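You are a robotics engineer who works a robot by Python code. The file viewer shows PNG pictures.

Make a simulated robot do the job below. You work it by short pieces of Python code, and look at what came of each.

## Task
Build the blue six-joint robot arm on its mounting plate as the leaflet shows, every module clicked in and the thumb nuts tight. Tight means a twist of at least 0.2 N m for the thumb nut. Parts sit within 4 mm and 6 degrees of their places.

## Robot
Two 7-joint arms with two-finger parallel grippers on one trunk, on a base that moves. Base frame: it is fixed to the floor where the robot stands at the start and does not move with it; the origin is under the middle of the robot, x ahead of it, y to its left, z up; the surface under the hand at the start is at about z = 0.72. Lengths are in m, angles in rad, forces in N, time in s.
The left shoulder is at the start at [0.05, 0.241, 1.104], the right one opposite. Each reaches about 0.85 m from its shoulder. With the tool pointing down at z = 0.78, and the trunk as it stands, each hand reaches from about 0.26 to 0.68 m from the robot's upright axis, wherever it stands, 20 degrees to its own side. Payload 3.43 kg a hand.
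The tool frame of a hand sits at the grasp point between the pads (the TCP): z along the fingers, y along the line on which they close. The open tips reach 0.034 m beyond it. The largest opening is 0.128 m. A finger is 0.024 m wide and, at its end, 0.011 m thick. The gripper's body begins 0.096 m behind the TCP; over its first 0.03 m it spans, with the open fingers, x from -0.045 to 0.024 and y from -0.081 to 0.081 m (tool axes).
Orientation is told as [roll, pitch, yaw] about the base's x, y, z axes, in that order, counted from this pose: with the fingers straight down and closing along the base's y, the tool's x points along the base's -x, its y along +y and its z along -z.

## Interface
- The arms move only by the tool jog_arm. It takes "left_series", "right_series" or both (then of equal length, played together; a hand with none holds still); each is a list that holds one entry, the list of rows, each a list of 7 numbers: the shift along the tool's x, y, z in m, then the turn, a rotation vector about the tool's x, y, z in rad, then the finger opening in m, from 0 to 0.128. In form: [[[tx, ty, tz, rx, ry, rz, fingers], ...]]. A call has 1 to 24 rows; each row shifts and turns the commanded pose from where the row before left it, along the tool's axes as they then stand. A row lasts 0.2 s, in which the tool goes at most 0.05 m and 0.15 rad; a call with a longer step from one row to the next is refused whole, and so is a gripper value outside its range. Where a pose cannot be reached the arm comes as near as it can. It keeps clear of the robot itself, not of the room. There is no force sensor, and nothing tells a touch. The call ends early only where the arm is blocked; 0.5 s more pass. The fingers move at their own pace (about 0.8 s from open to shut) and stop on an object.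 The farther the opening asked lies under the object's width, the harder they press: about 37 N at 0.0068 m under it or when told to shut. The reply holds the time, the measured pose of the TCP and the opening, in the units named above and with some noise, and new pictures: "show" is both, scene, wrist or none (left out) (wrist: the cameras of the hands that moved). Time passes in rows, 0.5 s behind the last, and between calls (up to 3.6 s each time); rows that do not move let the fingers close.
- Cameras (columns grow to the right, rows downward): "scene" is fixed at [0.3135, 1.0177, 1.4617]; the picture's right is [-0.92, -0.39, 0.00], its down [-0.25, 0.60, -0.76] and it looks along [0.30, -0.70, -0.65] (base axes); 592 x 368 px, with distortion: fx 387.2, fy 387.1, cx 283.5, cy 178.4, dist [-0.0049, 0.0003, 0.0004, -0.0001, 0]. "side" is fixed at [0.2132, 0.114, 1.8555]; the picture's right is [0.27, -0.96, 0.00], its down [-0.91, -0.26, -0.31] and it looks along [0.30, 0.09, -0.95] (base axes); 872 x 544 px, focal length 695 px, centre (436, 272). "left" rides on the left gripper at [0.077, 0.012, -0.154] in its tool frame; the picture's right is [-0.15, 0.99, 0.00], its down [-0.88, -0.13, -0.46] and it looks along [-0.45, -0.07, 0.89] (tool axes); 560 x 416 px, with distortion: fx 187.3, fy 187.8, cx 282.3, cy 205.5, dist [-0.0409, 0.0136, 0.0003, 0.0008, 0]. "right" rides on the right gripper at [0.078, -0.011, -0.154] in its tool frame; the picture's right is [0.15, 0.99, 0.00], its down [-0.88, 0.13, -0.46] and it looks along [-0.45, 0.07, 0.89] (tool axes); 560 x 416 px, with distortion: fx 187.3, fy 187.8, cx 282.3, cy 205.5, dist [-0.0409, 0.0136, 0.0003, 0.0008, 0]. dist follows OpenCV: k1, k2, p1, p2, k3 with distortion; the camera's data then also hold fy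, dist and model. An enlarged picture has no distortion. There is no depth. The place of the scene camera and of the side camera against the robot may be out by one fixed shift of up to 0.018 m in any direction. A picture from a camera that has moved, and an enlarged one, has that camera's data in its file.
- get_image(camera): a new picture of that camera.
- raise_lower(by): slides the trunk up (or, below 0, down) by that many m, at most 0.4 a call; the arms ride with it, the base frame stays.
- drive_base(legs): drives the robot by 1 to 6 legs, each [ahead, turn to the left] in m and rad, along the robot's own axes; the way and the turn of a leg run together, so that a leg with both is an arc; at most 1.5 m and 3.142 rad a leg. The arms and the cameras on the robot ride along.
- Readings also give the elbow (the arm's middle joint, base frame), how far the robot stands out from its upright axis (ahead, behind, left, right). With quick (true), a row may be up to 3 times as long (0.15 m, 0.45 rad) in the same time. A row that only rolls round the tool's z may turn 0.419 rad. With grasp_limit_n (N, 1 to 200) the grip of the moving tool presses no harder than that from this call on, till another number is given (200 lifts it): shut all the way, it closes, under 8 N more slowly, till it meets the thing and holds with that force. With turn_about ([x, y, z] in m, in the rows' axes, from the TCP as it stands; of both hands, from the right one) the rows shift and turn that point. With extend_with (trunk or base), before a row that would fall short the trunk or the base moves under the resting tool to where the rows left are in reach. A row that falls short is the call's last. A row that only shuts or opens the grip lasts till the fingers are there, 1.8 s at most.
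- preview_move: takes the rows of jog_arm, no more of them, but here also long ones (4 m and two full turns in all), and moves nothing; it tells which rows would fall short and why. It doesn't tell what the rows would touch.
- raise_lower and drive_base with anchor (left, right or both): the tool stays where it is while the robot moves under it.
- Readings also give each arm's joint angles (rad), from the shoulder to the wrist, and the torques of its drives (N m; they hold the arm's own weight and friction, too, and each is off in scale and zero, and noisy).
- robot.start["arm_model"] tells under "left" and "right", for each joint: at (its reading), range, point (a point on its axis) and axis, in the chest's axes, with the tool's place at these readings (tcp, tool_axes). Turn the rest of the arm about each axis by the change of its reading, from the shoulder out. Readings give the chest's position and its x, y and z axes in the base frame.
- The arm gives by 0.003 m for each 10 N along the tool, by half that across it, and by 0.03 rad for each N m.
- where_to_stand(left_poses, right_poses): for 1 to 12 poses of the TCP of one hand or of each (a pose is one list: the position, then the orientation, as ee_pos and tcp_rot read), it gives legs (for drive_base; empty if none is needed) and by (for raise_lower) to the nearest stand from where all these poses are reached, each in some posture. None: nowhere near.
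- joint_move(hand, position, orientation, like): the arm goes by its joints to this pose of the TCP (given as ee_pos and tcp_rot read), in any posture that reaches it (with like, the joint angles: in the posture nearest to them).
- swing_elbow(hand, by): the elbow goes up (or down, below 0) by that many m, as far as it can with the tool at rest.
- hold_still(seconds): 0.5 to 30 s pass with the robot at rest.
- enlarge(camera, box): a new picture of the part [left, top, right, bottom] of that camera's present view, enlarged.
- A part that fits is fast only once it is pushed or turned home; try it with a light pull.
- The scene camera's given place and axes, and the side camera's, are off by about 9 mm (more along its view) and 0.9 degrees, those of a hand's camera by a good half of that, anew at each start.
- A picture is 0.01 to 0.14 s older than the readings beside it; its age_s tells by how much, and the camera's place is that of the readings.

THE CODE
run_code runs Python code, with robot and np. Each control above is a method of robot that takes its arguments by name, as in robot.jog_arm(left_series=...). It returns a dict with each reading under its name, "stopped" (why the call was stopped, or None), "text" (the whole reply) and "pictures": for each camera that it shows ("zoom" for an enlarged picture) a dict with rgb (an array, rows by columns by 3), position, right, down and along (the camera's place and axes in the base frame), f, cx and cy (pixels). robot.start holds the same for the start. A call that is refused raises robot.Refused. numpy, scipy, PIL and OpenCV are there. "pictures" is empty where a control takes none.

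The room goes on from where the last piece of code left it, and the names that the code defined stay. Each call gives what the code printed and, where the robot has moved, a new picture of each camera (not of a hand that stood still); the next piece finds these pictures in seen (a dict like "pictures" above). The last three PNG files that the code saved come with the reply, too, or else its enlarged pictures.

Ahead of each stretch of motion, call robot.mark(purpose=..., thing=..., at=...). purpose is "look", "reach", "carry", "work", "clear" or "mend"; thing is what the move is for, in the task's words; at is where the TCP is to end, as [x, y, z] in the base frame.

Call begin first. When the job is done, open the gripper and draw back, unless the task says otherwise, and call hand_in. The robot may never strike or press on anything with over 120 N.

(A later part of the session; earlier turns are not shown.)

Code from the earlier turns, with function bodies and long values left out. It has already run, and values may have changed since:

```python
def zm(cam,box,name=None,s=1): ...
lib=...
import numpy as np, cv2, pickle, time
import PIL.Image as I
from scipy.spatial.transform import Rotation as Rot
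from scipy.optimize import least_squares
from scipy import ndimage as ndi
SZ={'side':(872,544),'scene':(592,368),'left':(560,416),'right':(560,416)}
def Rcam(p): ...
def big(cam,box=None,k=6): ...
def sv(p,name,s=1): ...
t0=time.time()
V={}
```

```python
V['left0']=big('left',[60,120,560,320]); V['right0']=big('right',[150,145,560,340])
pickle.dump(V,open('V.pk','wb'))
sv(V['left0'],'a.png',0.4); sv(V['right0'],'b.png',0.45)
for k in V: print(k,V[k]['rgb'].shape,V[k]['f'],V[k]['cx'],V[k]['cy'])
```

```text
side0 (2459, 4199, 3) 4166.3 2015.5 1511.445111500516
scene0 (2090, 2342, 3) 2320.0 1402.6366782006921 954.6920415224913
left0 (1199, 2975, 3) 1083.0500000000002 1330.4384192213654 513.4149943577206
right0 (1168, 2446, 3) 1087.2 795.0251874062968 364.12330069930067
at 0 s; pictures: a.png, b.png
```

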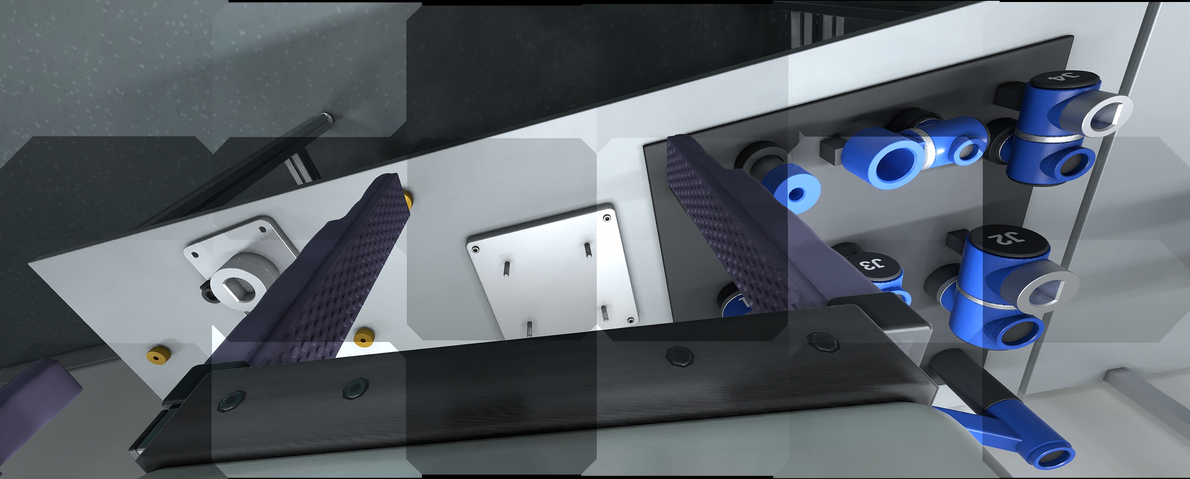

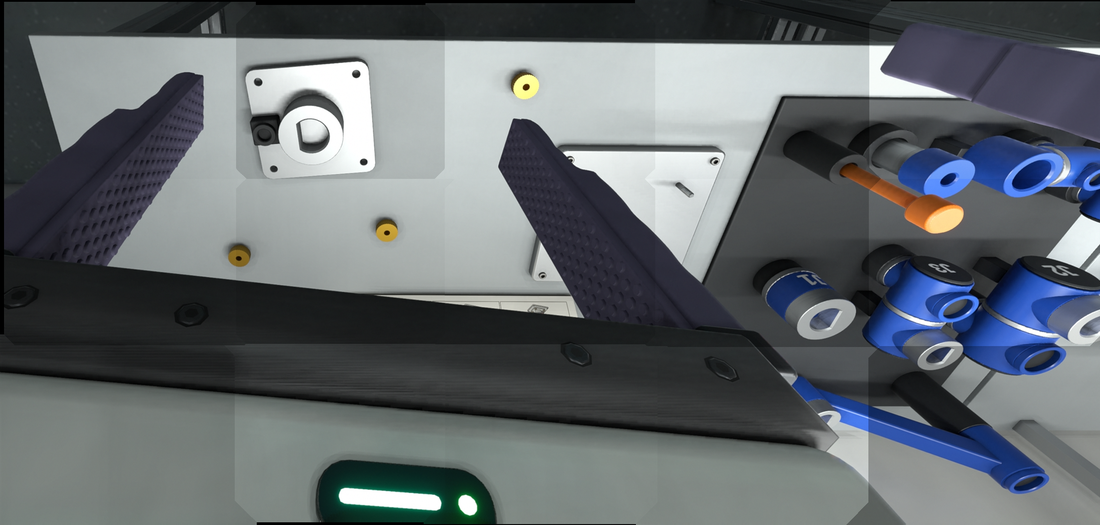

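```python
lib=r'''
def proj(v,P):
    P=np.asarray(P,float); q=(P-v['position'])@v['R']
    return np.stack([v['cx']+v['f']*q[...,0]/q[...,2], v['cy']+v['f']*q[...,1]/q[...,2]],-1)
def ray(v,uv):
    uv=np.asarray(uv,float); d=np.stack([(uv[...,0]-v['cx'])/v['f'],(uv[...,1]-v['cy'])/v['f'],np.ones(uv.shape[:-1])],-1)@v['R'].T
    return d/np.linalg.norm(d,axis=-1,keepdims=True)
def onz(v,uv,z):
    d=ray(v,uv); t=(z-v['position'][2])/d[...,2]; return v['position']+d*t[...,None]
def tri(obs):
    A=np.zeros((3,3)); b=np.zeros(3)
    for v,uv in obs:
        d=ray(v,uv); M=np.eye(3)-np.outer(d,d); A+=M; b+=M@v['position']
    return np.linalg.solve(A,b)
def samp(v,uv,blur=0):
    uv=np.asarray(uv,np.float32); sh=uv.shape[:-1]
    m=uv.reshape(sh[0],-1,2)-0.5
    return cv2.remap(v['rgb'],m[...,0].copy(),m[...,1].copy(),cv2.INTER_CUBIC,borderMode=cv2.BORDER_CONSTANT).reshape(*sh,3).astype(np.float32)
def rect(v,c,half,n=300,ex=(0,-1,0),ey=(-1,0,0)):
    """rectified top view at height c[2]: right=-y, up=+x"""
    s=(np.arange(n)+0.5)/n*2*half-half
    P=np.array(c)+s[None,:,None]*np.array(ex,float)+s[:,None,None]*np.array(ey,float)
    return np.clip(samp(v,proj(v,P)),0,255).astype(np.uint8)
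def fitcirc(v,c,r,w=0.002,pol=0,arc=None,fixr=False,it=3,N=120,tol=None):
    """fit a level circle at height c[2]; pol=+1: brighter outside. returns centre, r, inlier share, rms"""
    c=np.array(c,float)
    for k in range(it):
        a=np.linspace(0,2*np.pi,N,endpoint=False) if arc is None else np.radians(np.linspace(arc[0],arc[1],N))
        px=np.linalg.norm(c-v['position'])/v['f']
        s=np.arange(-w,w+1e-9,px/3)
        u=np.stack([np.cos(a),np.sin(a),0*a],-1)
        P=c+u[:,None,:]*(r+s)[None,:,None]
        im=samp(v,proj(v,P)); g=ndi.gaussian_filter1d(im,2.5,axis=1,order=1,mode='nearest')
        g=np.linalg.norm(g,axis=2) if pol==0 else np.maximum(pol*g.sum(2),0)
        j=g.argmax(1); ok=(j>0)&(j<len(s)-1)&(g.max(1)>0.15*np.percentile(g.max(1),75))
        jj=np.clip(j,1,len(s)-2); ii=np.arange(N); den=g[ii,jj-1]-2*g[ii,jj]+g[ii,jj+1]
        off=np.where(den<0,0.5*(g[ii,jj-1]-g[ii,jj+1])/np.where(den<0,den,-1),0)
        d=s[jj]+off*px/3
        Q=(c+u*(r+d)[:,None])[ok,:2]
        if len(Q)<8: return c,r,0,9
        t=tol or px*0.8
        # ransac
        rng=np.random.default_rng(0); best=(-1,None)
        for _ in range(150):
            q=Q[rng.choice(len(Q),3,replace=False)]
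            try: x=np.linalg.solve(np.c_[2*(q-c[:2]),np.ones(3)],((q-c[:2])**2).sum(1))
            except: continue
            rr=np.sqrt(max(x[2]+x[0]**2+x[1]**2,0)); cc=c[:2]+x[:2]
            if abs(rr-r)>(w if not fixr else max(3*t,0.03*r)) or np.linalg.norm(x[:2])>1.5*w: continue
            n=(np.abs(np.linalg.norm(Q-cc,axis=1)-rr)<t).sum()
            if n>best[0]: best=(n,np.r_[cc,rr])
        x0=best[1] if best[1] is not None else np.r_[c[:2],r]
        f=lambda x:(np.linalg.norm(Q-x[:2],axis=1)-(r if fixr else x[2]))/t
        x=least_squares(f,x0,loss='cauchy',f_scale=0.7,x_scale=1e-3).x
        c[:2]=x[:2]; r=r if fixr else x[2]; e=f(x); inl=np.abs(e)<1.5
        w=max(w*0.6,px*3)
    return c,r,inl.sum()/N,float(np.sqrt(np.mean(e[inl]**2))*t) if inl.any() else 9
def mosaic(ims,cols,name=None,labels=None):
    h,w=ims[0].shape[:2]; rows=-(-len(ims)//cols); M=np.zeros((rows*h,cols*w,3),np.uint8)
    for i,im in enumerate(ims):
        im=np.ascontiguousarray(im)
        if labels: cv2.putText(im,labels[i],(2,12),cv2.FONT_HERSHEY_SIMPLEX,0.42,(0,255,0),1,cv2.LINE_AA)
        M[i//cols*h:i//cols*h+h,i%cols*w:i%cols*w+w]=im
    if name: sv(M,name)
    return M
def rectc(v,c,half,n=200,rs=()):
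    im=np.ascontiguousarray(rect(v,c,half,n))
    for r in rs:
        for a in np.arange(0,360,15):
            x=n/2-0.5+np.cos(np.radians(a))*r/half*n/2; y=n/2-0.5+np.sin(np.radians(a))*r/half*n/2
            cv2.circle(im,(int(x*16),int(y*16)),12,(255,0,0),-1,cv2.LINE_AA,4)
    cv2.drawMarker(im,(n//2,n//2),(255,0,255),cv2.MARKER_CROSS,6,1)
    return im
'''
open('lib2.py','w').write(lib); exec(lib)
pk={'side0':(0.25,dict(s_fl=(452.5,283),s_fr=(579,298),s_nr=(564,421),n1=(607.5,494),n2=(732,365),n3=(879,354),fh_fl=(750,441),fh_nl=(752,524),J1=(334,242),J2r=(115,224),J2s=(134,178),J3r=(234,199),J3s=(225,244),J4r=(66,362),J4s=(83,326),J5s=(153,367),J5h=(200,375),tool=(276,381),pen=(336,371),UAr=(353,66),FAr=(289,101),FAs=(133,46),m_nl=(44.5,412),t_nr=(1031,589))),
'scene0':(0.3,dict(s_fl=(398.5,311),s_fr=(425,254),s_nr=(510,268),n1=(560,255),n2=(478,201),n3=(477.5,155),fh_fl=(526,201),fh_nl=(577,206),fh_fr=(529,176),fh_nr=(577,180),J1=(365,341),J2r=(312,476),J2s=(258,468),J3r=(310,389),J3s=(353,403),J4r=(452,539),J4s=(407,532),J5s=(459,471),J5h=(469,437),tool=(484,379),pen=(498,303),UAr=(232,277),FAr=(213,369),FAs=(125,431),m_nr=(531,365),t_nr=(602,136))),
'left0':(0.4,dict(s_nr=(475,249),s_nl=(607,218),s_fl=(631,320),n2=(364,339),n3=(157,356),fh_nr=(195,254),fh_nl=(262,229),J4r=(1107,116),J4s=(1074,162),J2r=(1047,289),J2s=(1018,331),J5h=(897,163),J5s=(967,150),tool=(797,193),FAs=(1054,456),m_nr=(643,146),m_nl=(1073,35),t_nr=(28,263))),
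'right0':(0.45,dict(fh_nr=(258,82),fh_nl=(356,73),fh_fl=(364,162),fh_fr=(273,168),n1=(526,87),n2=(387,232),n3=(239,257),s_nl=(714,161),s_fr=(542,275),J1=(827,319),tool=(949,179),J5h=(1032,173),pen=(942,218),J3s=(958,306),J3r=(940,355),J2s=(1042,358),FAs=(1027,482),m_nr=(781,97),t_nr=(29,36)))}
OB={(k,n):(np.array(uv)/s,3.0) for k,(s,d) in pk.items() for n,uv in d.items()}
for k in V: V[k]['p0']=V[k]['position'].copy(); V[k]['R0']=V[k]['R'].copy()
def BA0(OB,level):
    names=sorted({n for k,n in OB}); ks=list(V)[:4]
    names=[n for n in names if sum((k,n) in OB for k in ks)>=2]
    X=np.array([tri([(V[k],OB[k,n][0]) for k in ks if (k,n) in OB]) for n in names])
    def setc(x):
        for i,k in enumerate(ks):
            V[k]['position']=V[k]['p0']+x[6*i:6*i+3]; V[k]['R']=Rot.from_rotvec(x[6*i+3:6*i+6]).as_matrix()@V[k]['R0']
    def f(x):
        setc(x); P=dict(zip(names,x[24:].reshape(-1,3))); r=[]
        for (k,n),(uv,s) in OB.items():
            if n in P and k in ks: r+=list((proj(V[k],P[n])-uv)/s)
        for i,k in enumerate(ks):
            sp,sa=(0.012,0.012) if k[0]=='s' else (0.003,0.006)
            r+=list(x[6*i:6*i+3]/sp)+list(x[6*i+3:6*i+6]/sa)
        for g in level:
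            z=np.array([P[n][2] for n in g if n in P]); r+=list((z-z.mean())/0.0001)
        return np.array(r)
    s=least_squares(f,np.r_[np.zeros(24),X.ravel()],loss='soft_l1',f_scale=2,x_scale=1e-3); f(s.x)
    for i,k in enumerate(ks): print(k,s.x[6*i:6*i+3]*1e3,np.degrees(s.x[6*i+3:6*i+6]))
    return dict(zip(names,s.x[24:].reshape(-1,3)))
level=[['s_fl','s_fr','s_nr','s_nl'],['n1','n2','n3','n4'],['fh_fl','fh_fr','fh_nl','fh_nr'],['m_nl','m_nr']]
PT=BA0(OB,level)
for n in PT: print(n,PT[n],[round(float(np.linalg.norm(proj(V[k],PT[n])-OB[k,n][0])),1) for k in V if (k,n) in OB])
```

```text
side0 [12.2269  5.958  -6.8864] [ 0.29    0.4324 -0.3612]
scene0 [11.0744  9.1068 -9.1266] [ 0.0456 -0.3717  0.0846]
left0 [-2.8055 -0.9391 -0.5918] [-0.1891 -0.2906  0.1921]
right0 [1.2589 0.0342 1.5888] [ 0.4088 -0.0095 -0.1254]
FAr [0.8268 0.559  0.7735] [0.6, 0.8]
FAs [0.8058 0.7223 0.8483] [1.6, 1.5, 2.8, 2.0]
J1 [0.6598 0.4454 0.7869] [1.4, 2.8, 1.5]
J2r [0.6057 0.6753 0.8144] [3.2, 1.8, 2.9]
J2s [0.6692 0.6831 0.8033] [0.5, 4.1, 3.5, 4.3]
J3r [0.6731 0.5635 0.8072] [2.0, 0.7, 2.8]
J3s [0.6204 0.5568 0.797 ] [6.4, 4.2, 5.7]
J4r [0.4461 0.6748 0.7976] [1.7, 5.4, 5.3]
J4s [0.4921 0.6799 0.7866] [4.9, 2.1, 3.3]
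J5h [0.4748 0.5373 0.781 ] [1.9, 3.6, 1.5, 1.0]
J5s [0.4686 0.5884 0.7855] [2.8, 2.3, 2.4]
UAr [0.8398 0.4702 0.8591] [0.7, 1.0]
fh_fl [ 0.5775 -0.0589  0.7225] [1.0, 0.7, 1.4]
fh_fr [ 0.5982 -0.1497  0.7225] [2.3, 0.9]
fh_nl [ 0.4868 -0.0796  0.7225] [1.5, 2.1, 4.2, 0.9]
fh_nr [ 0.5085 -0.1697  0.7225] [2.7, 1.7, 0.9]
m_nl [0.4021 0.7178 0.7152] [2.6, 3.1]
m_nr [0.4535 0.3351 0.7152] [2.4, 1.6, 1.0]
n1 [0.4767 0.08   0.7246] [1.2, 0.5, 1.8]
n2 [ 0.6589 -0.0211  0.7246] [1.3, 1.9, 2.1, 0.7]
n3 [ 0.7154 -0.1808  0.7246] [2.9, 3.9, 271.6, 1.1]
pen [0.4975 0.3776 0.8543] [0.4, 1.1, 0.7]
s_fl [0.6716 0.3135 0.7257] [0.1, 1.8, 1.5]
s_fr [0.6916 0.1663 0.7257] [2.2, 5.3, 0.9]
s_nl [0.5255 0.2935 0.7257] [1.1, 1.0]
s_nr [0.5442 0.1462 0.7257] [0.7, 1.6, 1.6]
t_nr [ 0.4997 -0.3837  0.7104] [0.6, 3.8, 1.2, 2.1]
tool [0.4873 0.452  0.7903] [2.3, 0.7, 3.2, 0.9]
at 0 s; pictures: none, as the robot has not moved
```

```python
OB['left0','n4']=OB.pop(('left0','n3')); OB['scene0','n4']=(np.array([524,136])/0.3,3.)
PT=BA0(OB,level)
ims=[];lb=[]
for n in ['s_fl','s_fr','s_nr','s_nl','n1','n2','n3','n4','fh_fl','fh_fr','fh_nl','fh_nr']:
    for k in V:
        if (k,n) in OB:
            ims.append(rectc(V[k],PT[n],0.015,150)); lb.append(n+' '+k)
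mosaic(ims,8,'a.png',lb)
ims=[];lb=[]
for n in ['J1','J2r','J2s','J3r','J3s','J4r','J4s','J5s','J5h','tool','pen','UAr','FAr','FAs']:
    for k in V:
        if (k,n) in OB:
            ims.append(rectc(V[k],PT[n],0.035,175)); lb.append(n+' '+k)
mosaic(ims,8,'b.png',lb)
```

```text
side0 [12.1486  6.2295 -7.0144] [ 0.2566  0.4118 -0.3396]
scene0 [11.4584  9.6029 -9.4174] [ 0.0111 -0.3445  0.0879]
left0 [-2.9649 -1.0369 -0.621 ] [-0.2275 -0.2968  0.1692]
right0 [1.3686 0.0877 1.6449] [ 0.3582 -0.0333 -0.1154]
at 0 s; pictures: a.png, b.png
```

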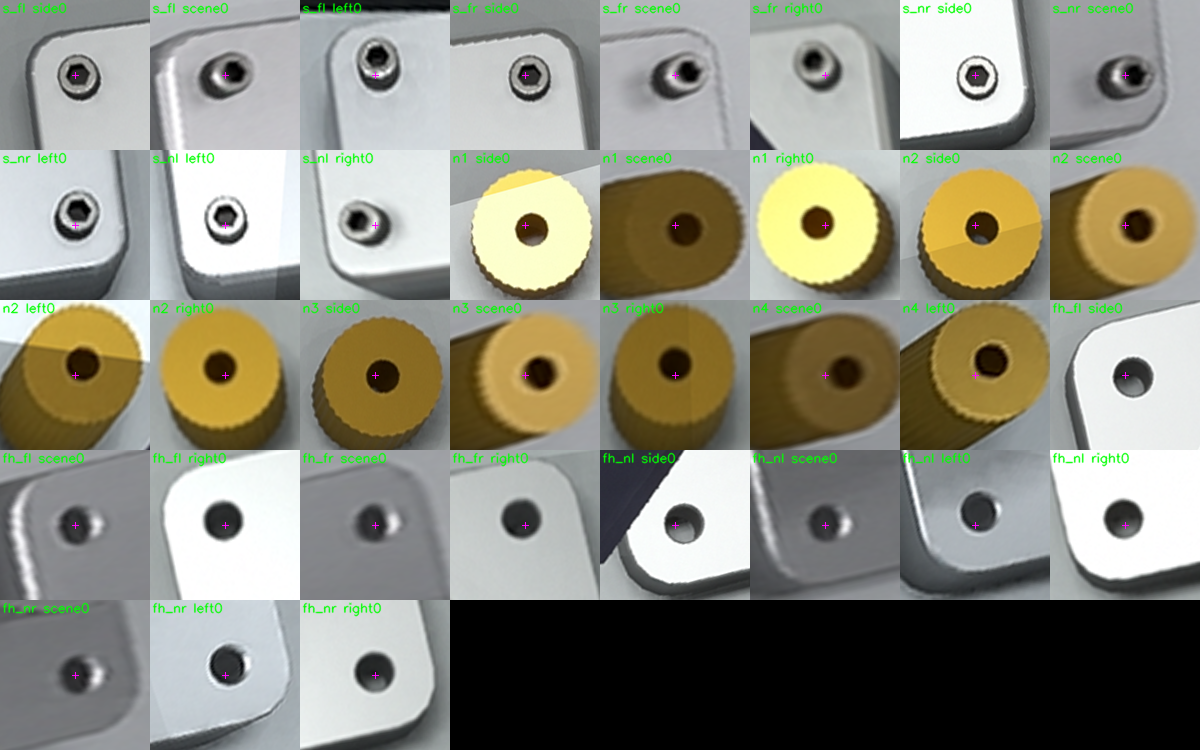

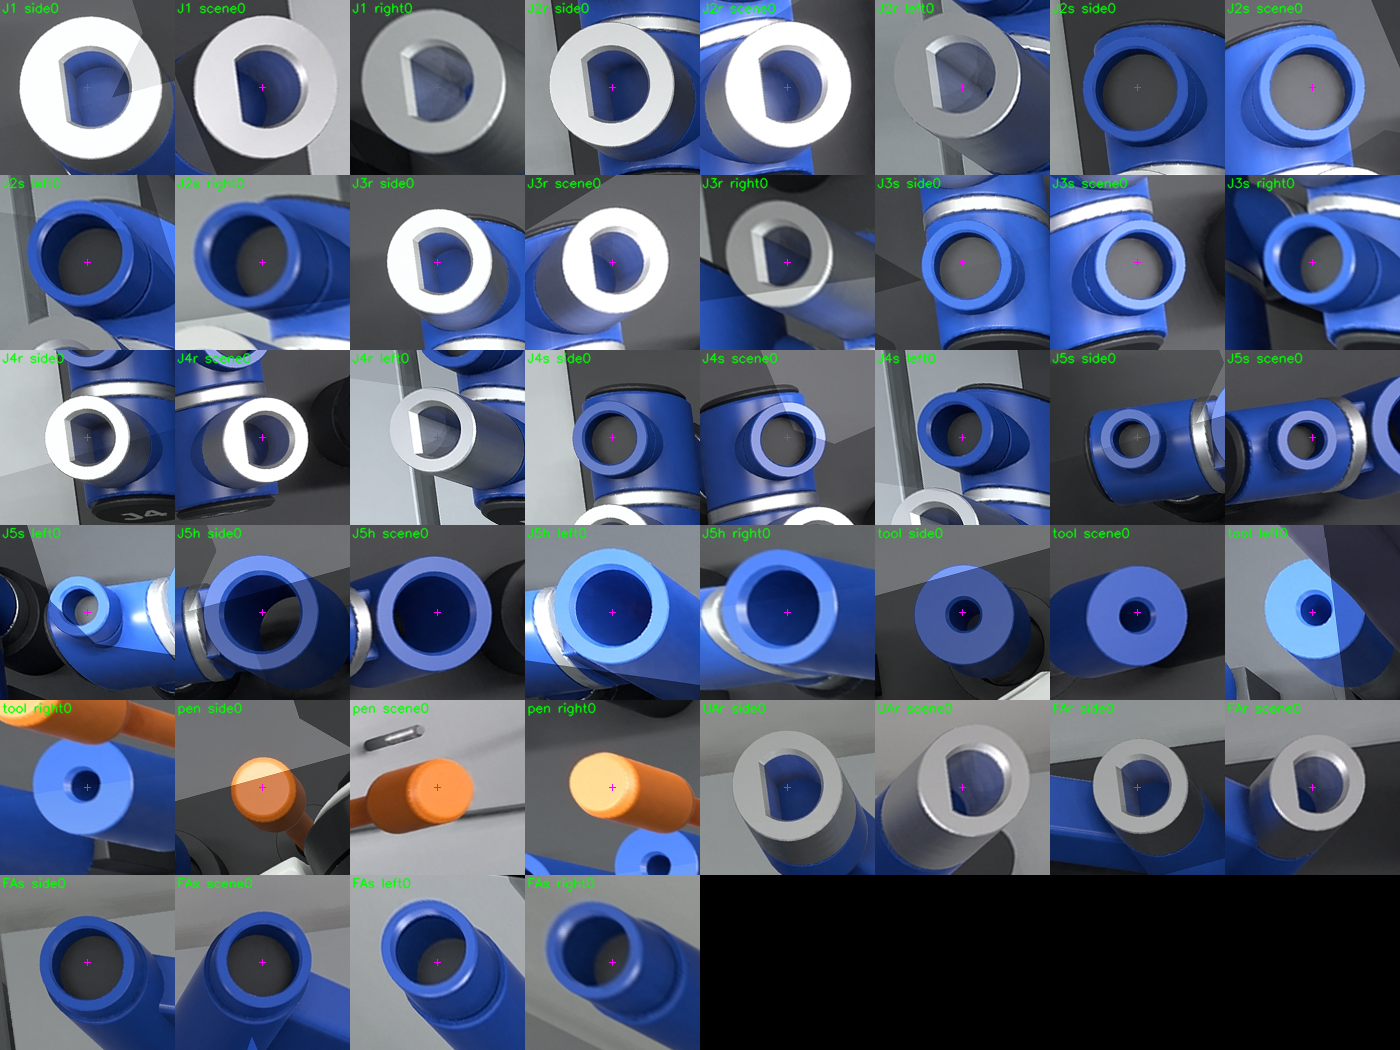

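```python
RAD=dict(J1=.028,J2r=.025,J2s=.021,J3r=.021,J3s=.018,J4r=.017,J4s=.015,J5s=.012,J5h=.023,tool=.020,UAr=.022,FAr=.019,FAs=.0195,n1=.012,n2=.012,n3=.012,n4=.012,fh_fl=.004,fh_fr=.004,fh_nl=.004,fh_nr=.004,s_fl=.0042,s_fr=.0042,s_nr=.0042,s_nl=.0042)
def darkc(v,c,rad):
    n=80; im=rect(v,c,rad*2,n).astype(float).mean(2); im=ndi.gaussian_filter(im,rad/(rad*4/n)*0.3)
    yy,xx=np.mgrid[:n,:n]; im[np.hypot(xx-n/2+.5,yy-n/2+.5)>n*0.35]=255
    j,i=np.unravel_index(im.argmin(),im.shape); return np.array(c)+np.array([-(j+.5-n/2),-(i+.5-n/2),0])*rad*4/n
for rep in range(2):
    ims=[];lb=[];RR={}
    for n in RAD:
        for k in V:
            if (k,n) not in OB: continue
            v=V[k]; c=onz(v,OB[k,n][0],PT[n][2]) if rep else PT[n]
            small=RAD[n]<0.005
            if n[0]=='s' and not rep: c=darkc(v,c,0.003)
            c,r,q,e=fitcirc(v,c,RAD[n],w=(0.001 if n[0]=='s' else 0.002) if rep or small else 0.003,fixr=not rep)
            OB[k,n]=(proj(v,c),(0.5 if q>0.6 else 1.5)*(2 if small and k=='scene0' else 1)); RR.setdefault(n,[]).append(round(r*1e3,2))
            ims.append(rectc(v,c,RAD[n]*(2 if small else 1.3),120,[r])); lb.append('%s %s %.2f'%(n,k[:2],q))
    PT=BA0(OB,level)
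mosaic(ims,11,'a.png',lb)
for n in PT: print(n,PT[n],[round(float(np.linalg.norm(proj(V[k],PT[n])-OB[k,n][0])),1) for k in V if (k,n) in OB],RR.get(n))
```

```text
side0 [14.915   7.0343 -9.5663] [ 0.3059  0.4989 -0.3715]
scene0 [ 17.3216   5.6686 -11.9739] [-0.0578 -0.0792 -0.0145]
left0 [-4.5315 -0.0417  0.4603] [-0.1997 -0.2587  0.1034]
right0 [ 2.0577 -0.7304  0.7724] [ 0.5131  0.0981 -0.0179]
side0 [14.6775  6.4177 -9.8403] [ 0.3396  0.495  -0.375 ]
scene0 [ 17.2148   5.947  -11.7838] [-0.048  -0.0762 -0.0212]
left0 [-4.5056 -0.0416  0.5625] [-0.1935 -0.2235  0.1062]
right0 [ 2.0572 -0.7116  0.6743] [ 0.5134  0.1325 -0.0195]
FAr [0.8255 0.5567 0.776 ] [0.1, 0.1] [np.float64(18.86), np.float64(18.89)]
FAs [0.8041 0.7203 0.8503] [1.0, 0.6, 3.9, 5.0] [np.float64(18.92), np.float64(18.95), np.float64(19.69), np.float64(20.49)]
J1 [0.6591 0.4439 0.7886] [0.0, 0.1, 0.1] [np.float64(28.29), np.float64(28.25), np.float64(28.65)]
J2r [0.6062 0.6738 0.8177] [0.6, 0.7, 0.8] [np.float64(24.67), np.float64(24.82), np.float64(24.95)]
J2s [0.6676 0.682  0.806 ] [0.3, 0.5, 6.7, 4.8] [np.float64(20.9), np.float64(20.78), np.float64(21.03), np.float64(19.35)]
J3r [0.6726 0.5617 0.8096] [0.4, 0.3, 0.3] [np.float64(20.82), np.float64(20.91), np.float64(21.19)]
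J3s [0.6189 0.5545 0.7988] [0.3, 0.2, 0.3] [np.float64(17.85), np.float64(17.73), np.float64(18.15)]
J4r [0.446  0.6727 0.8019] [0.4, 0.3, 0.4] [np.float64(16.64), np.float64(16.72), np.float64(16.88)]
J4s [0.4915 0.6788 0.791 ] [0.5, 0.2, 0.3] [np.float64(14.66), np.float64(14.65), np.float64(15.02)]
J5h [0.4751 0.5374 0.783 ] [0.1, 0.0, 0.1, 0.0] [np.float64(22.66), np.float64(22.7), np.float64(22.91), np.float64(22.92)]
J5s [0.4686 0.5885 0.7862] [9.3, 0.9, 5.3] [np.float64(11.66), np.float64(11.65), np.float64(11.92)]
UAr [0.8373 0.4687 0.8633] [0.1, 0.1] [np.float64(21.82), np.float64(21.99)]
fh_fl [ 0.5765 -0.0584  0.7241] [0.1, 0.1, 0.1] [np.float64(3.99), np.float64(3.37), np.float64(3.85)]
fh_fr [ 0.5974 -0.148   0.7241] [0.1, 0.0] [np.float64(3.33), np.float64(3.88)]
fh_nl [ 0.4868 -0.0792  0.7241] [0.2, 0.2, 0.1, 0.2] [np.float64(3.99), np.float64(3.35), np.float64(3.77), np.float64(3.87)]
fh_nr [ 0.5076 -0.1689  0.7241] [0.4, 0.1, 0.1] [np.float64(3.29), np.float64(3.72), np.float64(3.95)]
m_nl [0.4017 0.7176 0.7168] [2.1, 2.0] None
m_nr [0.4524 0.3347 0.7168] [1.7, 3.7, 2.9] None
n1 [0.4755 0.0802 0.7275] [0.1, 0.1, 0.2] [np.float64(11.89), np.float64(12.02), np.float64(11.9)]
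n2 [ 0.6568 -0.0205  0.7275] [0.1, 0.1, 0.1, 0.1] [np.float64(11.83), np.float64(11.82), np.float64(11.83), np.float64(11.82)]
n3 [ 0.7141 -0.1787  0.7275] [0.1, 0.1, 0.1] [np.float64(11.83), np.float64(11.87), np.float64(11.84)]
n4 [ 0.6491 -0.2954  0.7275] [0.1, 0.1] [np.float64(11.89), np.float64(11.87)]
pen [0.4978 0.3776 0.8548] [1.7, 3.7, 4.7] None
s_fl [0.6699 0.3129 0.7292] [0.7, 1.0, 1.1] [np.float64(4.45), np.float64(4.15), np.float64(4.13)]
s_fr [0.6894 0.1663 0.7292] [0.4, 0.7, 0.6] [np.float64(4.43), np.float64(4.27), np.float64(4.12)]
s_nl [0.5232 0.2934 0.7291] [0.7, 0.6] [np.float64(3.01), np.float64(4.18)]
s_nr [0.543  0.1469 0.7292] [0.4, 0.2, 0.8] [np.float64(4.32), np.float64(4.16), np.float64(4.09)]
t_nr [ 0.498  -0.379   0.7148] [3.0, 3.7, 5.3, 2.4] None
tool [0.4867 0.4512 0.792 ] [0.2, 0.1, 0.3, 0.1] [np.float64(19.67), np.float64(19.81), np.float64(19.97), np.float64(19.98)]
at 0 s; pictures: a.png
```

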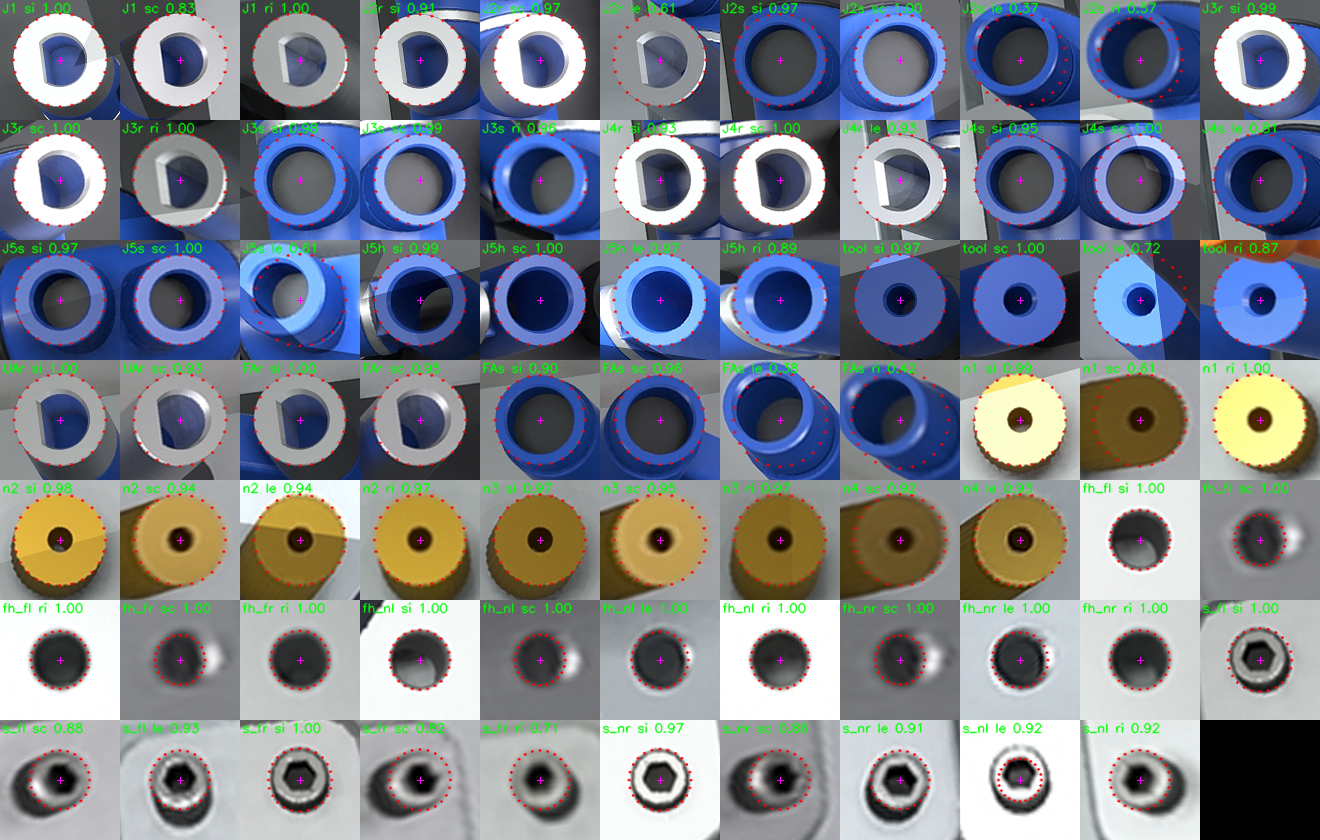

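```python
for k,n in [('left0','J2s'),('right0','J2s'),('left0','J5s'),('left0','FAs'),('right0','FAs')]: OB.pop((k,n))
for key in OB:
    if key[1][0]=='s': OB[key]=(OB[key][0],1.5)
PT=BA0(OB,level)
zm('scene',[330,0,592,368],'a.png',1.6)
zm('left',[0,0,560,260],'b.png',2)
zm('right',[100,0,560,200],'c.png',2)
```

```text
side0 [ 12.6323   4.4506 -10.4844] [ 0.4439  0.3893 -0.3737]
scene0 [ 16.3663   6.0382 -10.9624] [ 0.0026 -0.1494 -0.0309]
left0 [-4.191   0.0688  0.6789] [-0.1952 -0.1759  0.1157]
right0 [ 1.9938 -0.7132  0.5514] [ 0.5263  0.1213 -0.0268]
at 0 s; pictures: a.png, b.png, c.png
```

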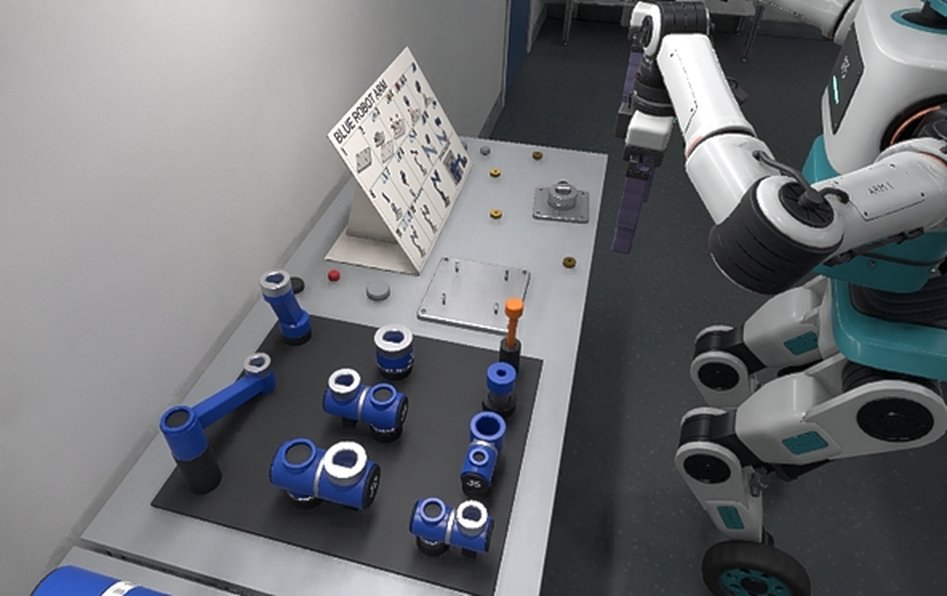

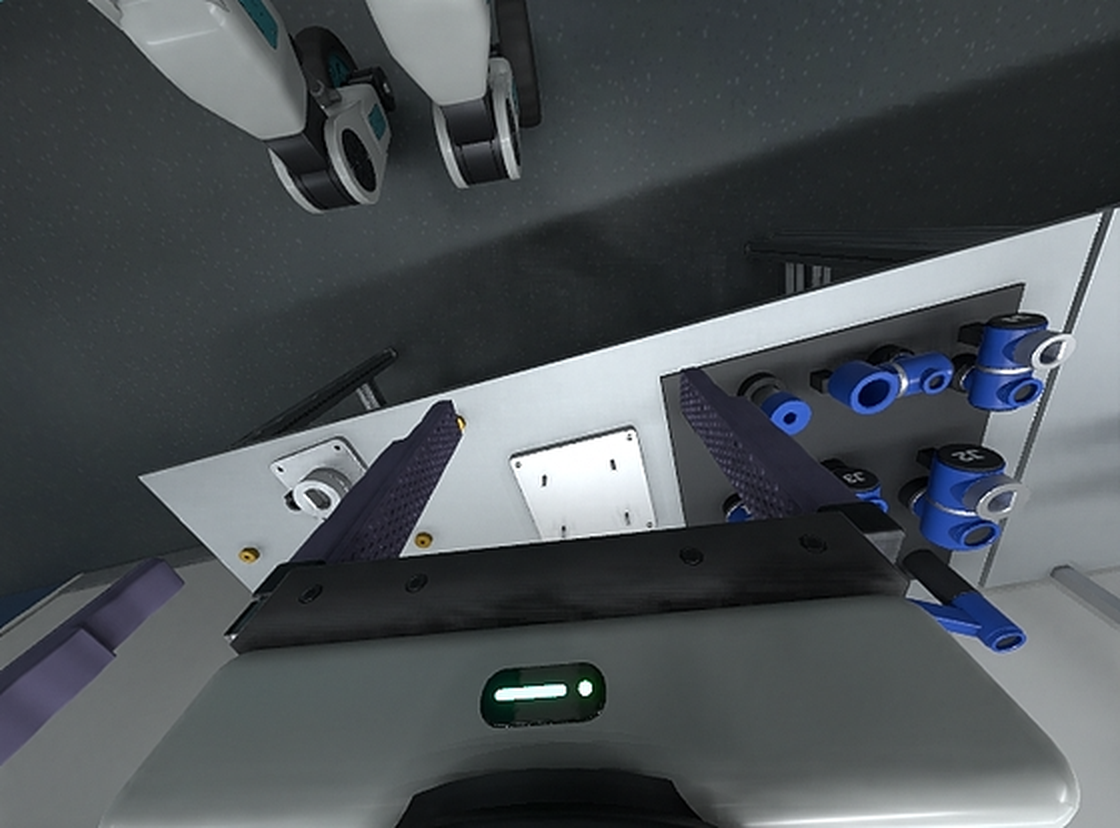

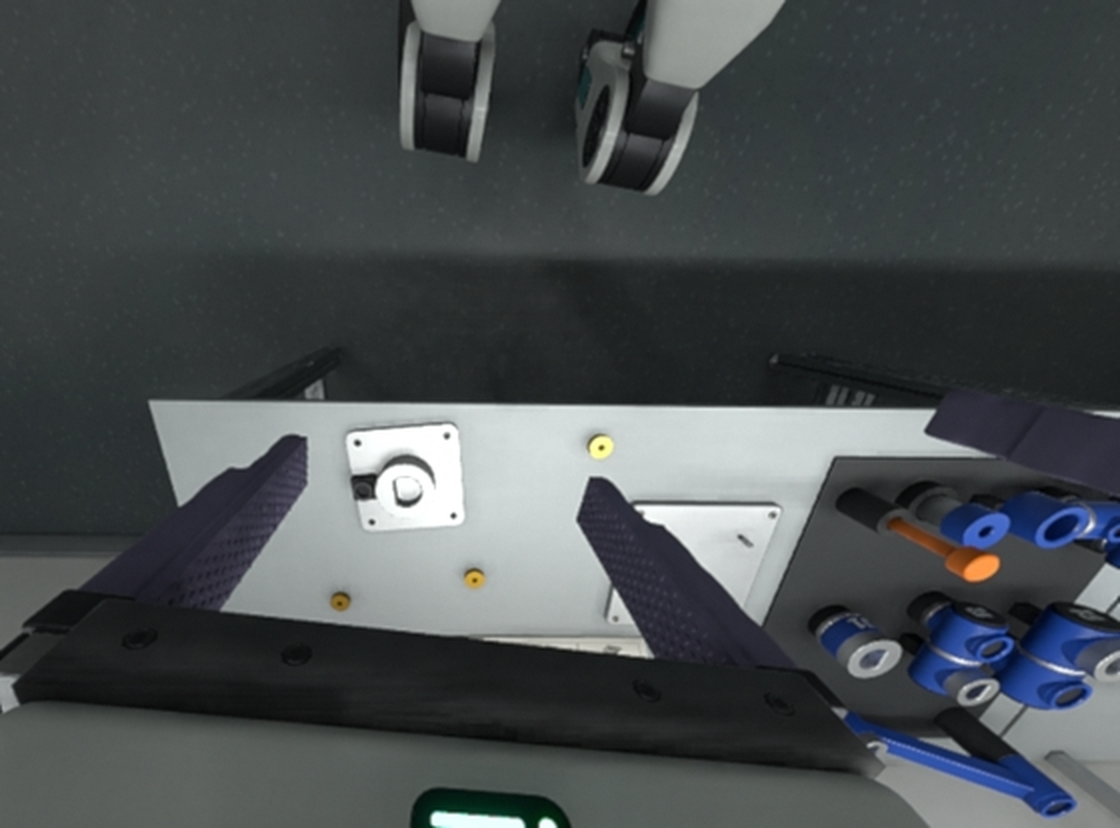

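```python
c0=np.mean([PT[n] for n in ['s_fl','s_fr','s_nr','s_nl']],0); d=PT['s_fl']+PT['s_fr']-PT['s_nl']-PT['s_nr']; d2=PT['s_fl']-PT['s_fr']+PT['s_nl']-PT['s_nr']
th0=(np.arctan2(d[1],d[0])+np.arctan2(-d2[0],d2[1]))/2; print(c0,np.degrees(th0),np.linalg.norm(d)/2,np.linalg.norm(d2)/2)
Rz=lambda a:Rot.from_euler('z',a).as_matrix()
R_bm=Rz(th0); t_bm=np.array([c0[0],c0[1],0.])   # base = R_bm@map+t_bm
toM=lambda P:(np.asarray(P)-t_bm)@R_bm
MP={n:toM(P) for n,P in PT.items()}
VM={k:dict(v,position=toM(v['position']),R=R_bm.T@v['R']) for k,v in V.items()}
for n in MP: print(n,MP[n])
# robot front
z=robot.enlarge(camera='scene',box=[330,0,592,368])['pictures']['zoom']; zz=dict(V['scene0'],f=z['f'],cx=z['cx'],cy=z['cy'])
def ony(v,uv,y,ax=1):
    d=ray(v,uv); return v['position']+d*(y-v['position'][ax])/d[ax]
for nm,uv,y in [('knee',(703,462),0.14),('kneefront',(675,455),0.1),('belly',(806,165),0.0),('belly2',(815,268),0.05),('hipfront',(828,320),0.05),('chest',(820,110),0.0),('wheel',(755,580),0.16),('hip',(890,420),0.16)]:
    print(nm,ony(zz,np.array(uv)/1.6,y))
mosaic([rect(VM[k],[0,0,0.7445],0.085,500) for k in VM]+[rect(VM[k],[0,0,0.726],0.085,500) for k in VM][:2],3,'a.png')
mosaic([rect(VM[k],[0.21,0.05,0.728],0.12,500) for k in ['side0','scene0']]+[rect(VM[k],[0.2,-0.52,0.728],0.16,500) for k in ['side0','scene0']],2,'b.png')
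```

```text
[0.6066 0.23   0.729 ] 7.597602868623571 0.14805525348898219 0.14800724538869423
FAr [0.2605 0.295  0.7765]
FAs [0.2606 0.4602 0.8514]
J1 [0.0805 0.2051 0.7887]
J2r [0.0585 0.4402 0.8177]
J2s [0.1205 0.4402 0.8067]
J3r [0.1095 0.3202 0.8097]
J3s [0.0553 0.3201 0.7988]
J4r [-0.1005  0.4603  0.8018]
J4s [-0.0546  0.4603  0.7909]
J5h [-0.0896  0.3222  0.7829]
J5s [-0.0896  0.3753  0.7889]
UAr [0.2604 0.2061 0.8638]
fh_fl [-0.0679 -0.2818  0.724 ]
fh_fr [-0.0591 -0.3735  0.724 ]
fh_nl [-0.1596 -0.2906  0.724 ]
fh_nr [-0.1508 -0.3823  0.724 ]
m_nl [-0.1384  0.5109  0.7166]
m_nr [-0.1389  0.1243  0.7166]
n1 [-0.1497 -0.1311  0.7273]
n2 [ 0.0167 -0.2549  0.7273]
n3 [ 0.0525 -0.4193  0.7273]
n4 [-0.0273 -0.5263  0.7273]
pen [-0.0884  0.1606  0.8548]
s_fl [0.0741 0.074  0.729 ]
s_fr [ 0.074 -0.074  0.729]
s_nl [-0.0741  0.074   0.729 ]
s_nr [-0.0739 -0.074   0.729 ]
t_nr [-0.1883 -0.5888  0.7149]
tool [-0.0896  0.2352  0.7919]
knee [0.1348 0.14   0.3555]
kneefront [0.1822 0.1    0.2995]
belly [0.1484 0.     0.9594]
belly2 [0.0842 0.05   0.8096]
hipfront [0.0299 0.05   0.7124]
chest [0.16   0.     1.0485]
wheel [-0.0605  0.16    0.0378]
hip [-0.0875  0.16    0.6286]
at 0 s; pictures: a.png, b.png
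```

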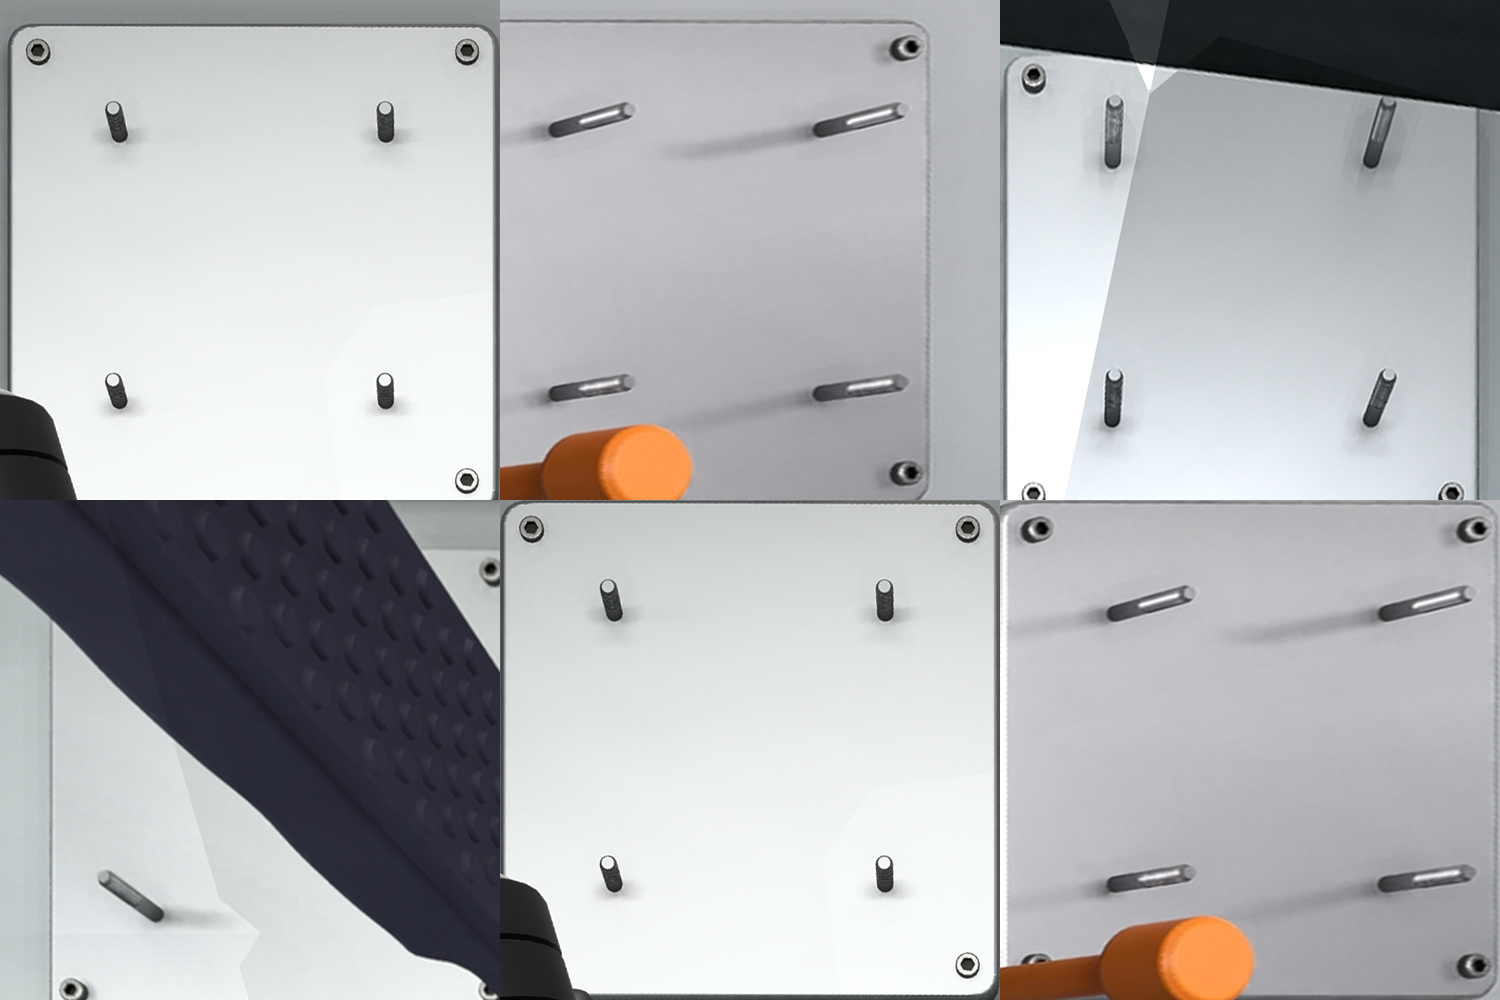

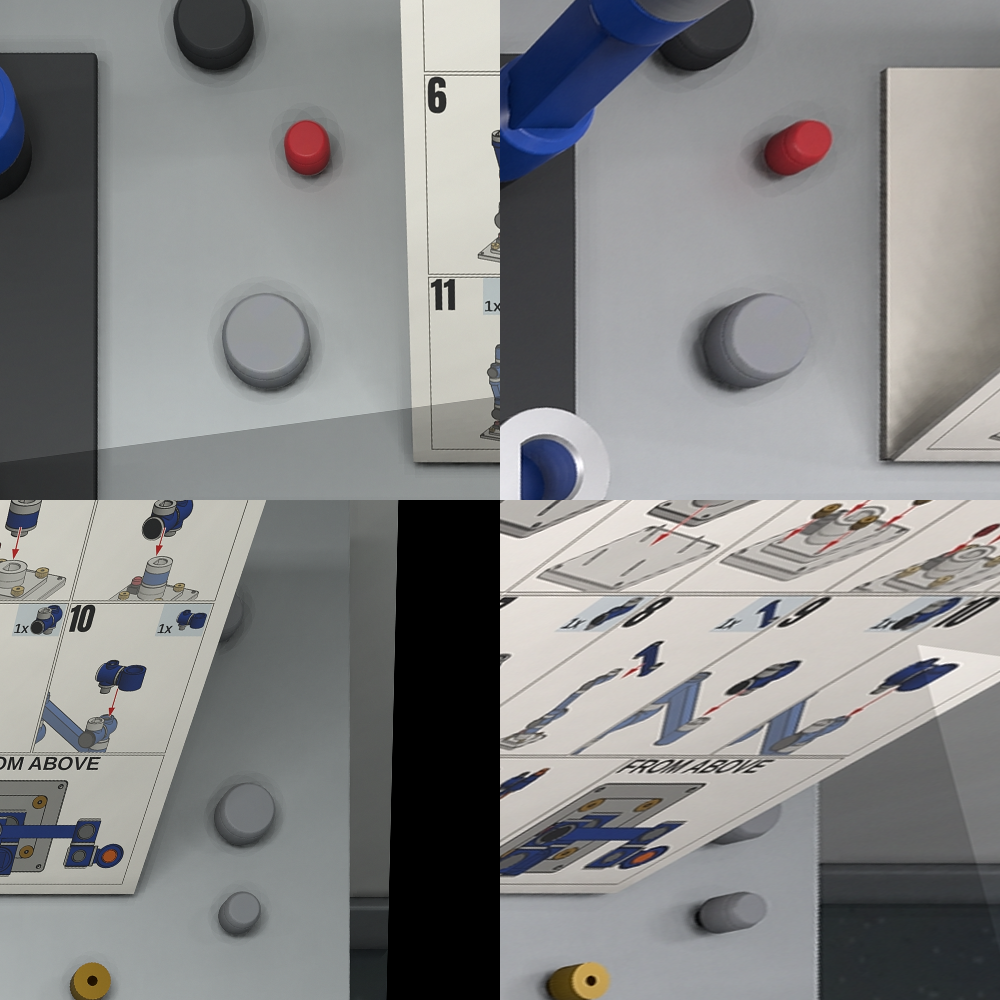

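```python
lib=r'''
def prof(v,c,half,n=300,circ=(),ex=None,step=0.01,lines=()):
    """view on the upright plane through c (facing the camera, or along ex); circ: (centre,r) level circles"""
    c=np.array(c,float)
    if ex is None:
        d=c-v['position']; ex=np.array([d[1],-d[0],0]); ex/=np.linalg.norm(ex)
    ex=np.array(ex,float); ey=np.array([0,0,-1.]); nn=np.cross(ex,ey)
    im=np.ascontiguousarray(rect(v,c,half,n,ex,ey))
    def top(P):
        d=P-v['position']; Q=v['position']+d*(((c-v['position'])@nn)/(d@nn))[:,None]-c
        return np.c_[Q@ex,Q@ey]/half*n/2+n/2-0.5
    for z in np.arange(np.ceil((c[2]-half)/step)*step,c[2]+half,step):
        y=int(round((c[2]-z)/half*n/2+n/2-0.5)); cv2.line(im,(0,y),(6,y),(255,255,0),1); cv2.line(im,(n//2-2,y),(n//2+2,y),(255,255,0),1)
        cv2.putText(im,'%d'%round(z*1000),(7,y+3),cv2.FONT_HERSHEY_SIMPLEX,0.3,(255,255,0),1,cv2.LINE_AA)
    for cc in circ:
        for q in top(circ3(*cc)): cv2.circle(im,(int(q[0]*16),int(q[1]*16)),10,(255,0,0),-1,cv2.LINE_AA,4)
    return im
def circ3(c,r,ax=2,N=40):
    a=np.linspace(0,2*np.pi,N,endpoint=False); E=np.eye(3)
    return np.array(c)+r*(np.cos(a)[:,None]*E[(ax+1)%3]+np.sin(a)[:,None]*E[(ax+2)%3])
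def look(v,c,half,n=400,pts=(),col=(255,0,0)):
    """view on the plane through c that faces the camera, with 3D points drawn in"""
    c=np.array(c,float); d=c-v['position']; d/=np.linalg.norm(d)
    ex=np.cross(d,[0,0,1.]); ex/=np.linalg.norm(ex); ey=np.cross(d,ex)
    im=np.ascontiguousarray(rect(v,c,half,n,ex,ey))
    for P in pts:
        P=np.atleast_2d(P); D=P-v['position']; Q=v['position']+D*(((c-v['position'])@d)/(D@d))[:,None]-c
        for q in np.c_[Q@ex,Q@ey]/half*n/2+n/2-0.5:
            if np.abs(q).max()<1e4: cv2.circle(im,(int(q[0]*16),int(q[1]*16)),11,col,-1,cv2.LINE_AA,4)
    return im
'''
open('lib3.py','w').write(lib); exec(lib)
for su,sv_ in [(1,1),(1,-1),(-1,1),(-1,-1)]:
    o=[]
    for k in ['side0','left0','scene0']:
        c,r,q,e=fitcirc(VM[k],[su*.046+0.002,sv_*.046,0.7465],0.002,w=0.0015,pol=-1); o.append((VM[k],proj(VM[k],c))); 
        print(k,c,round(r*1e3,2),q,end=' | ')
    print(tri(o[:2]))
fc=np.mean([MP[n] for n in MP if n[:2]=='fh'],0); print(fc)
ims=[prof(VM[k],[-0.046,0.046,0.735],0.018,300,step=0.005) for k in ['scene0','left0','right0']]
ims+=[prof(VM['scene0'],MP['n2']-[0,0,0.006],0.018,300,step=0.005),prof(VM['left0'],MP['n4']-[0,0,0.006],0.018,300,step=0.005)]
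mosaic(ims,5,'a.png')
mosaic([prof(VM[k],fc+[0,0,0.015],0.05,450) for k in ['scene0','left0']]+[rectc(VM['right0'],fc+[0,0,0.03],0.06,450)],3,'b.png')
```

```text
side0 [0.0473 0.0463 0.7465] 2.0 1.0 | left0 [0.0487 0.046  0.7465] 1.76 0.65 | scene0 [0.0476 0.0461 0.7465] 2.93 0.35833333333333334 | [0.0464 0.0461 0.749 ]
side0 [ 0.0473 -0.046   0.7465] 1.99 1.0 | left0 [ 0.0489 -0.0467  0.7465] 1.77 0.8833333333333333 | scene0 [ 0.0479 -0.0463  0.7465] 2.95 0.425 | [ 0.0463 -0.046   0.7492]
side0 [-0.0449  0.0463  0.7465] 2.03 1.0 | left0 [-0.044   0.0461  0.7465] 1.88 0.7916666666666666 | scene0 [-0.0441  0.0453  0.7465] 2.89 0.49166666666666664 | [-0.0456  0.0462  0.7489]
side0 [-0.0449 -0.0459  0.7465] 2.02 1.0 | left0 [-0.0439 -0.0466  0.7465] 1.86 0.725 | scene0 [-0.0454 -0.0448  0.7465] 0.98 0.9416666666666667 | [-0.0457 -0.0459  0.7491]
[-0.1094 -0.332   0.724 ]
at 0 s; pictures: a.png, b.png
```

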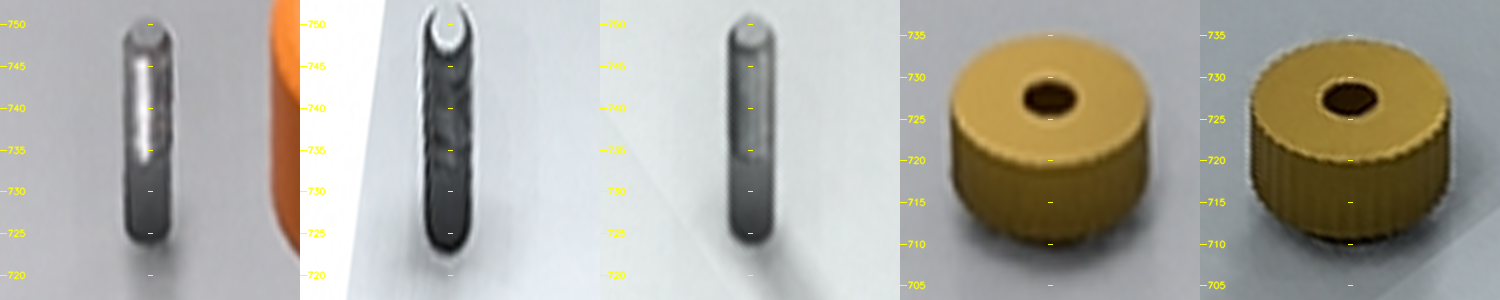

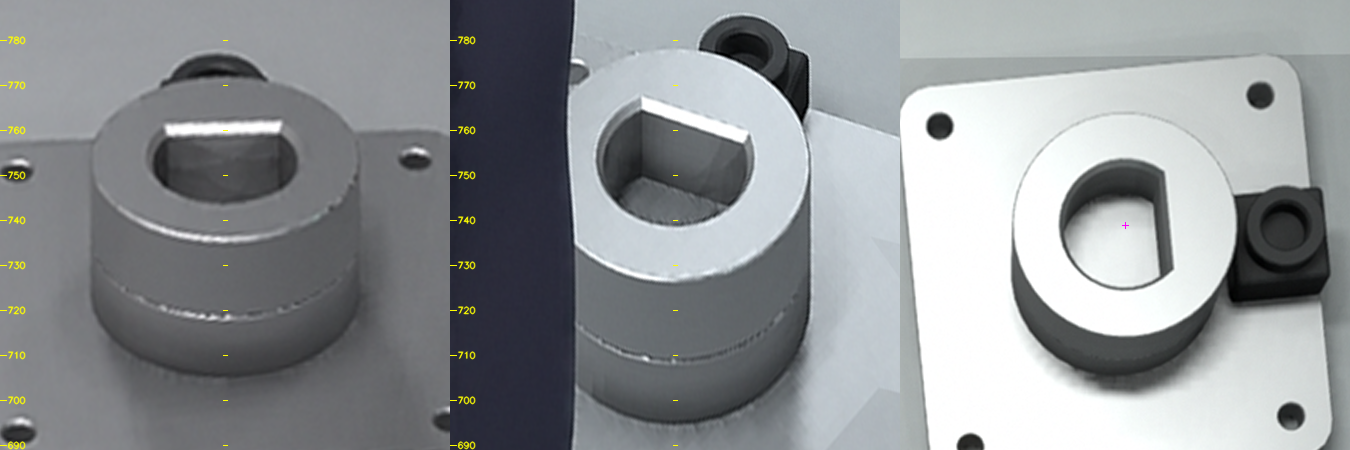

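```python
ims=[]
for n,ks,zc in [('J1',['scene0','right0'],0.755),('tool',['scene0','right0'],0.755)]:
    for k in ks: ims.append(prof(VM[k],[*MP[n][:2],zc],0.055,370))
for k in ['scene0','right0']: ims.append(prof(VM[k],[*MP['pen'][:2],0.79],0.085,370))
for k in ['scene0','side0']: ims.append(prof(VM[k],[0.26,0.19,0.795],0.095,370,ex=(0,-1,0)))
mosaic(ims,4,'a.png')
ims=[]
for n in ['J2s','J3s','J4s']:
    c=(MP[n]+MP[n[:2]+'r'])/2
    ims.append(prof(VM['scene0'],[c[0],c[1],0.765],0.08,480,ex=(-1,0,0)))
ims.append(prof(VM['left0'],[-0.09,0.35,0.755],0.07,480,ex=(0,-1,0)))
ims.append(prof(VM['side0'],[0.26,0.38,0.79],0.13,480,ex=(0,-1,0)))
ims.append(prof(VM['scene0'],[0.26,0.46,0.79],0.09,480))
mosaic(ims,3,'b.png')
```

```text
at 0 s; pictures: a.png, b.png
```

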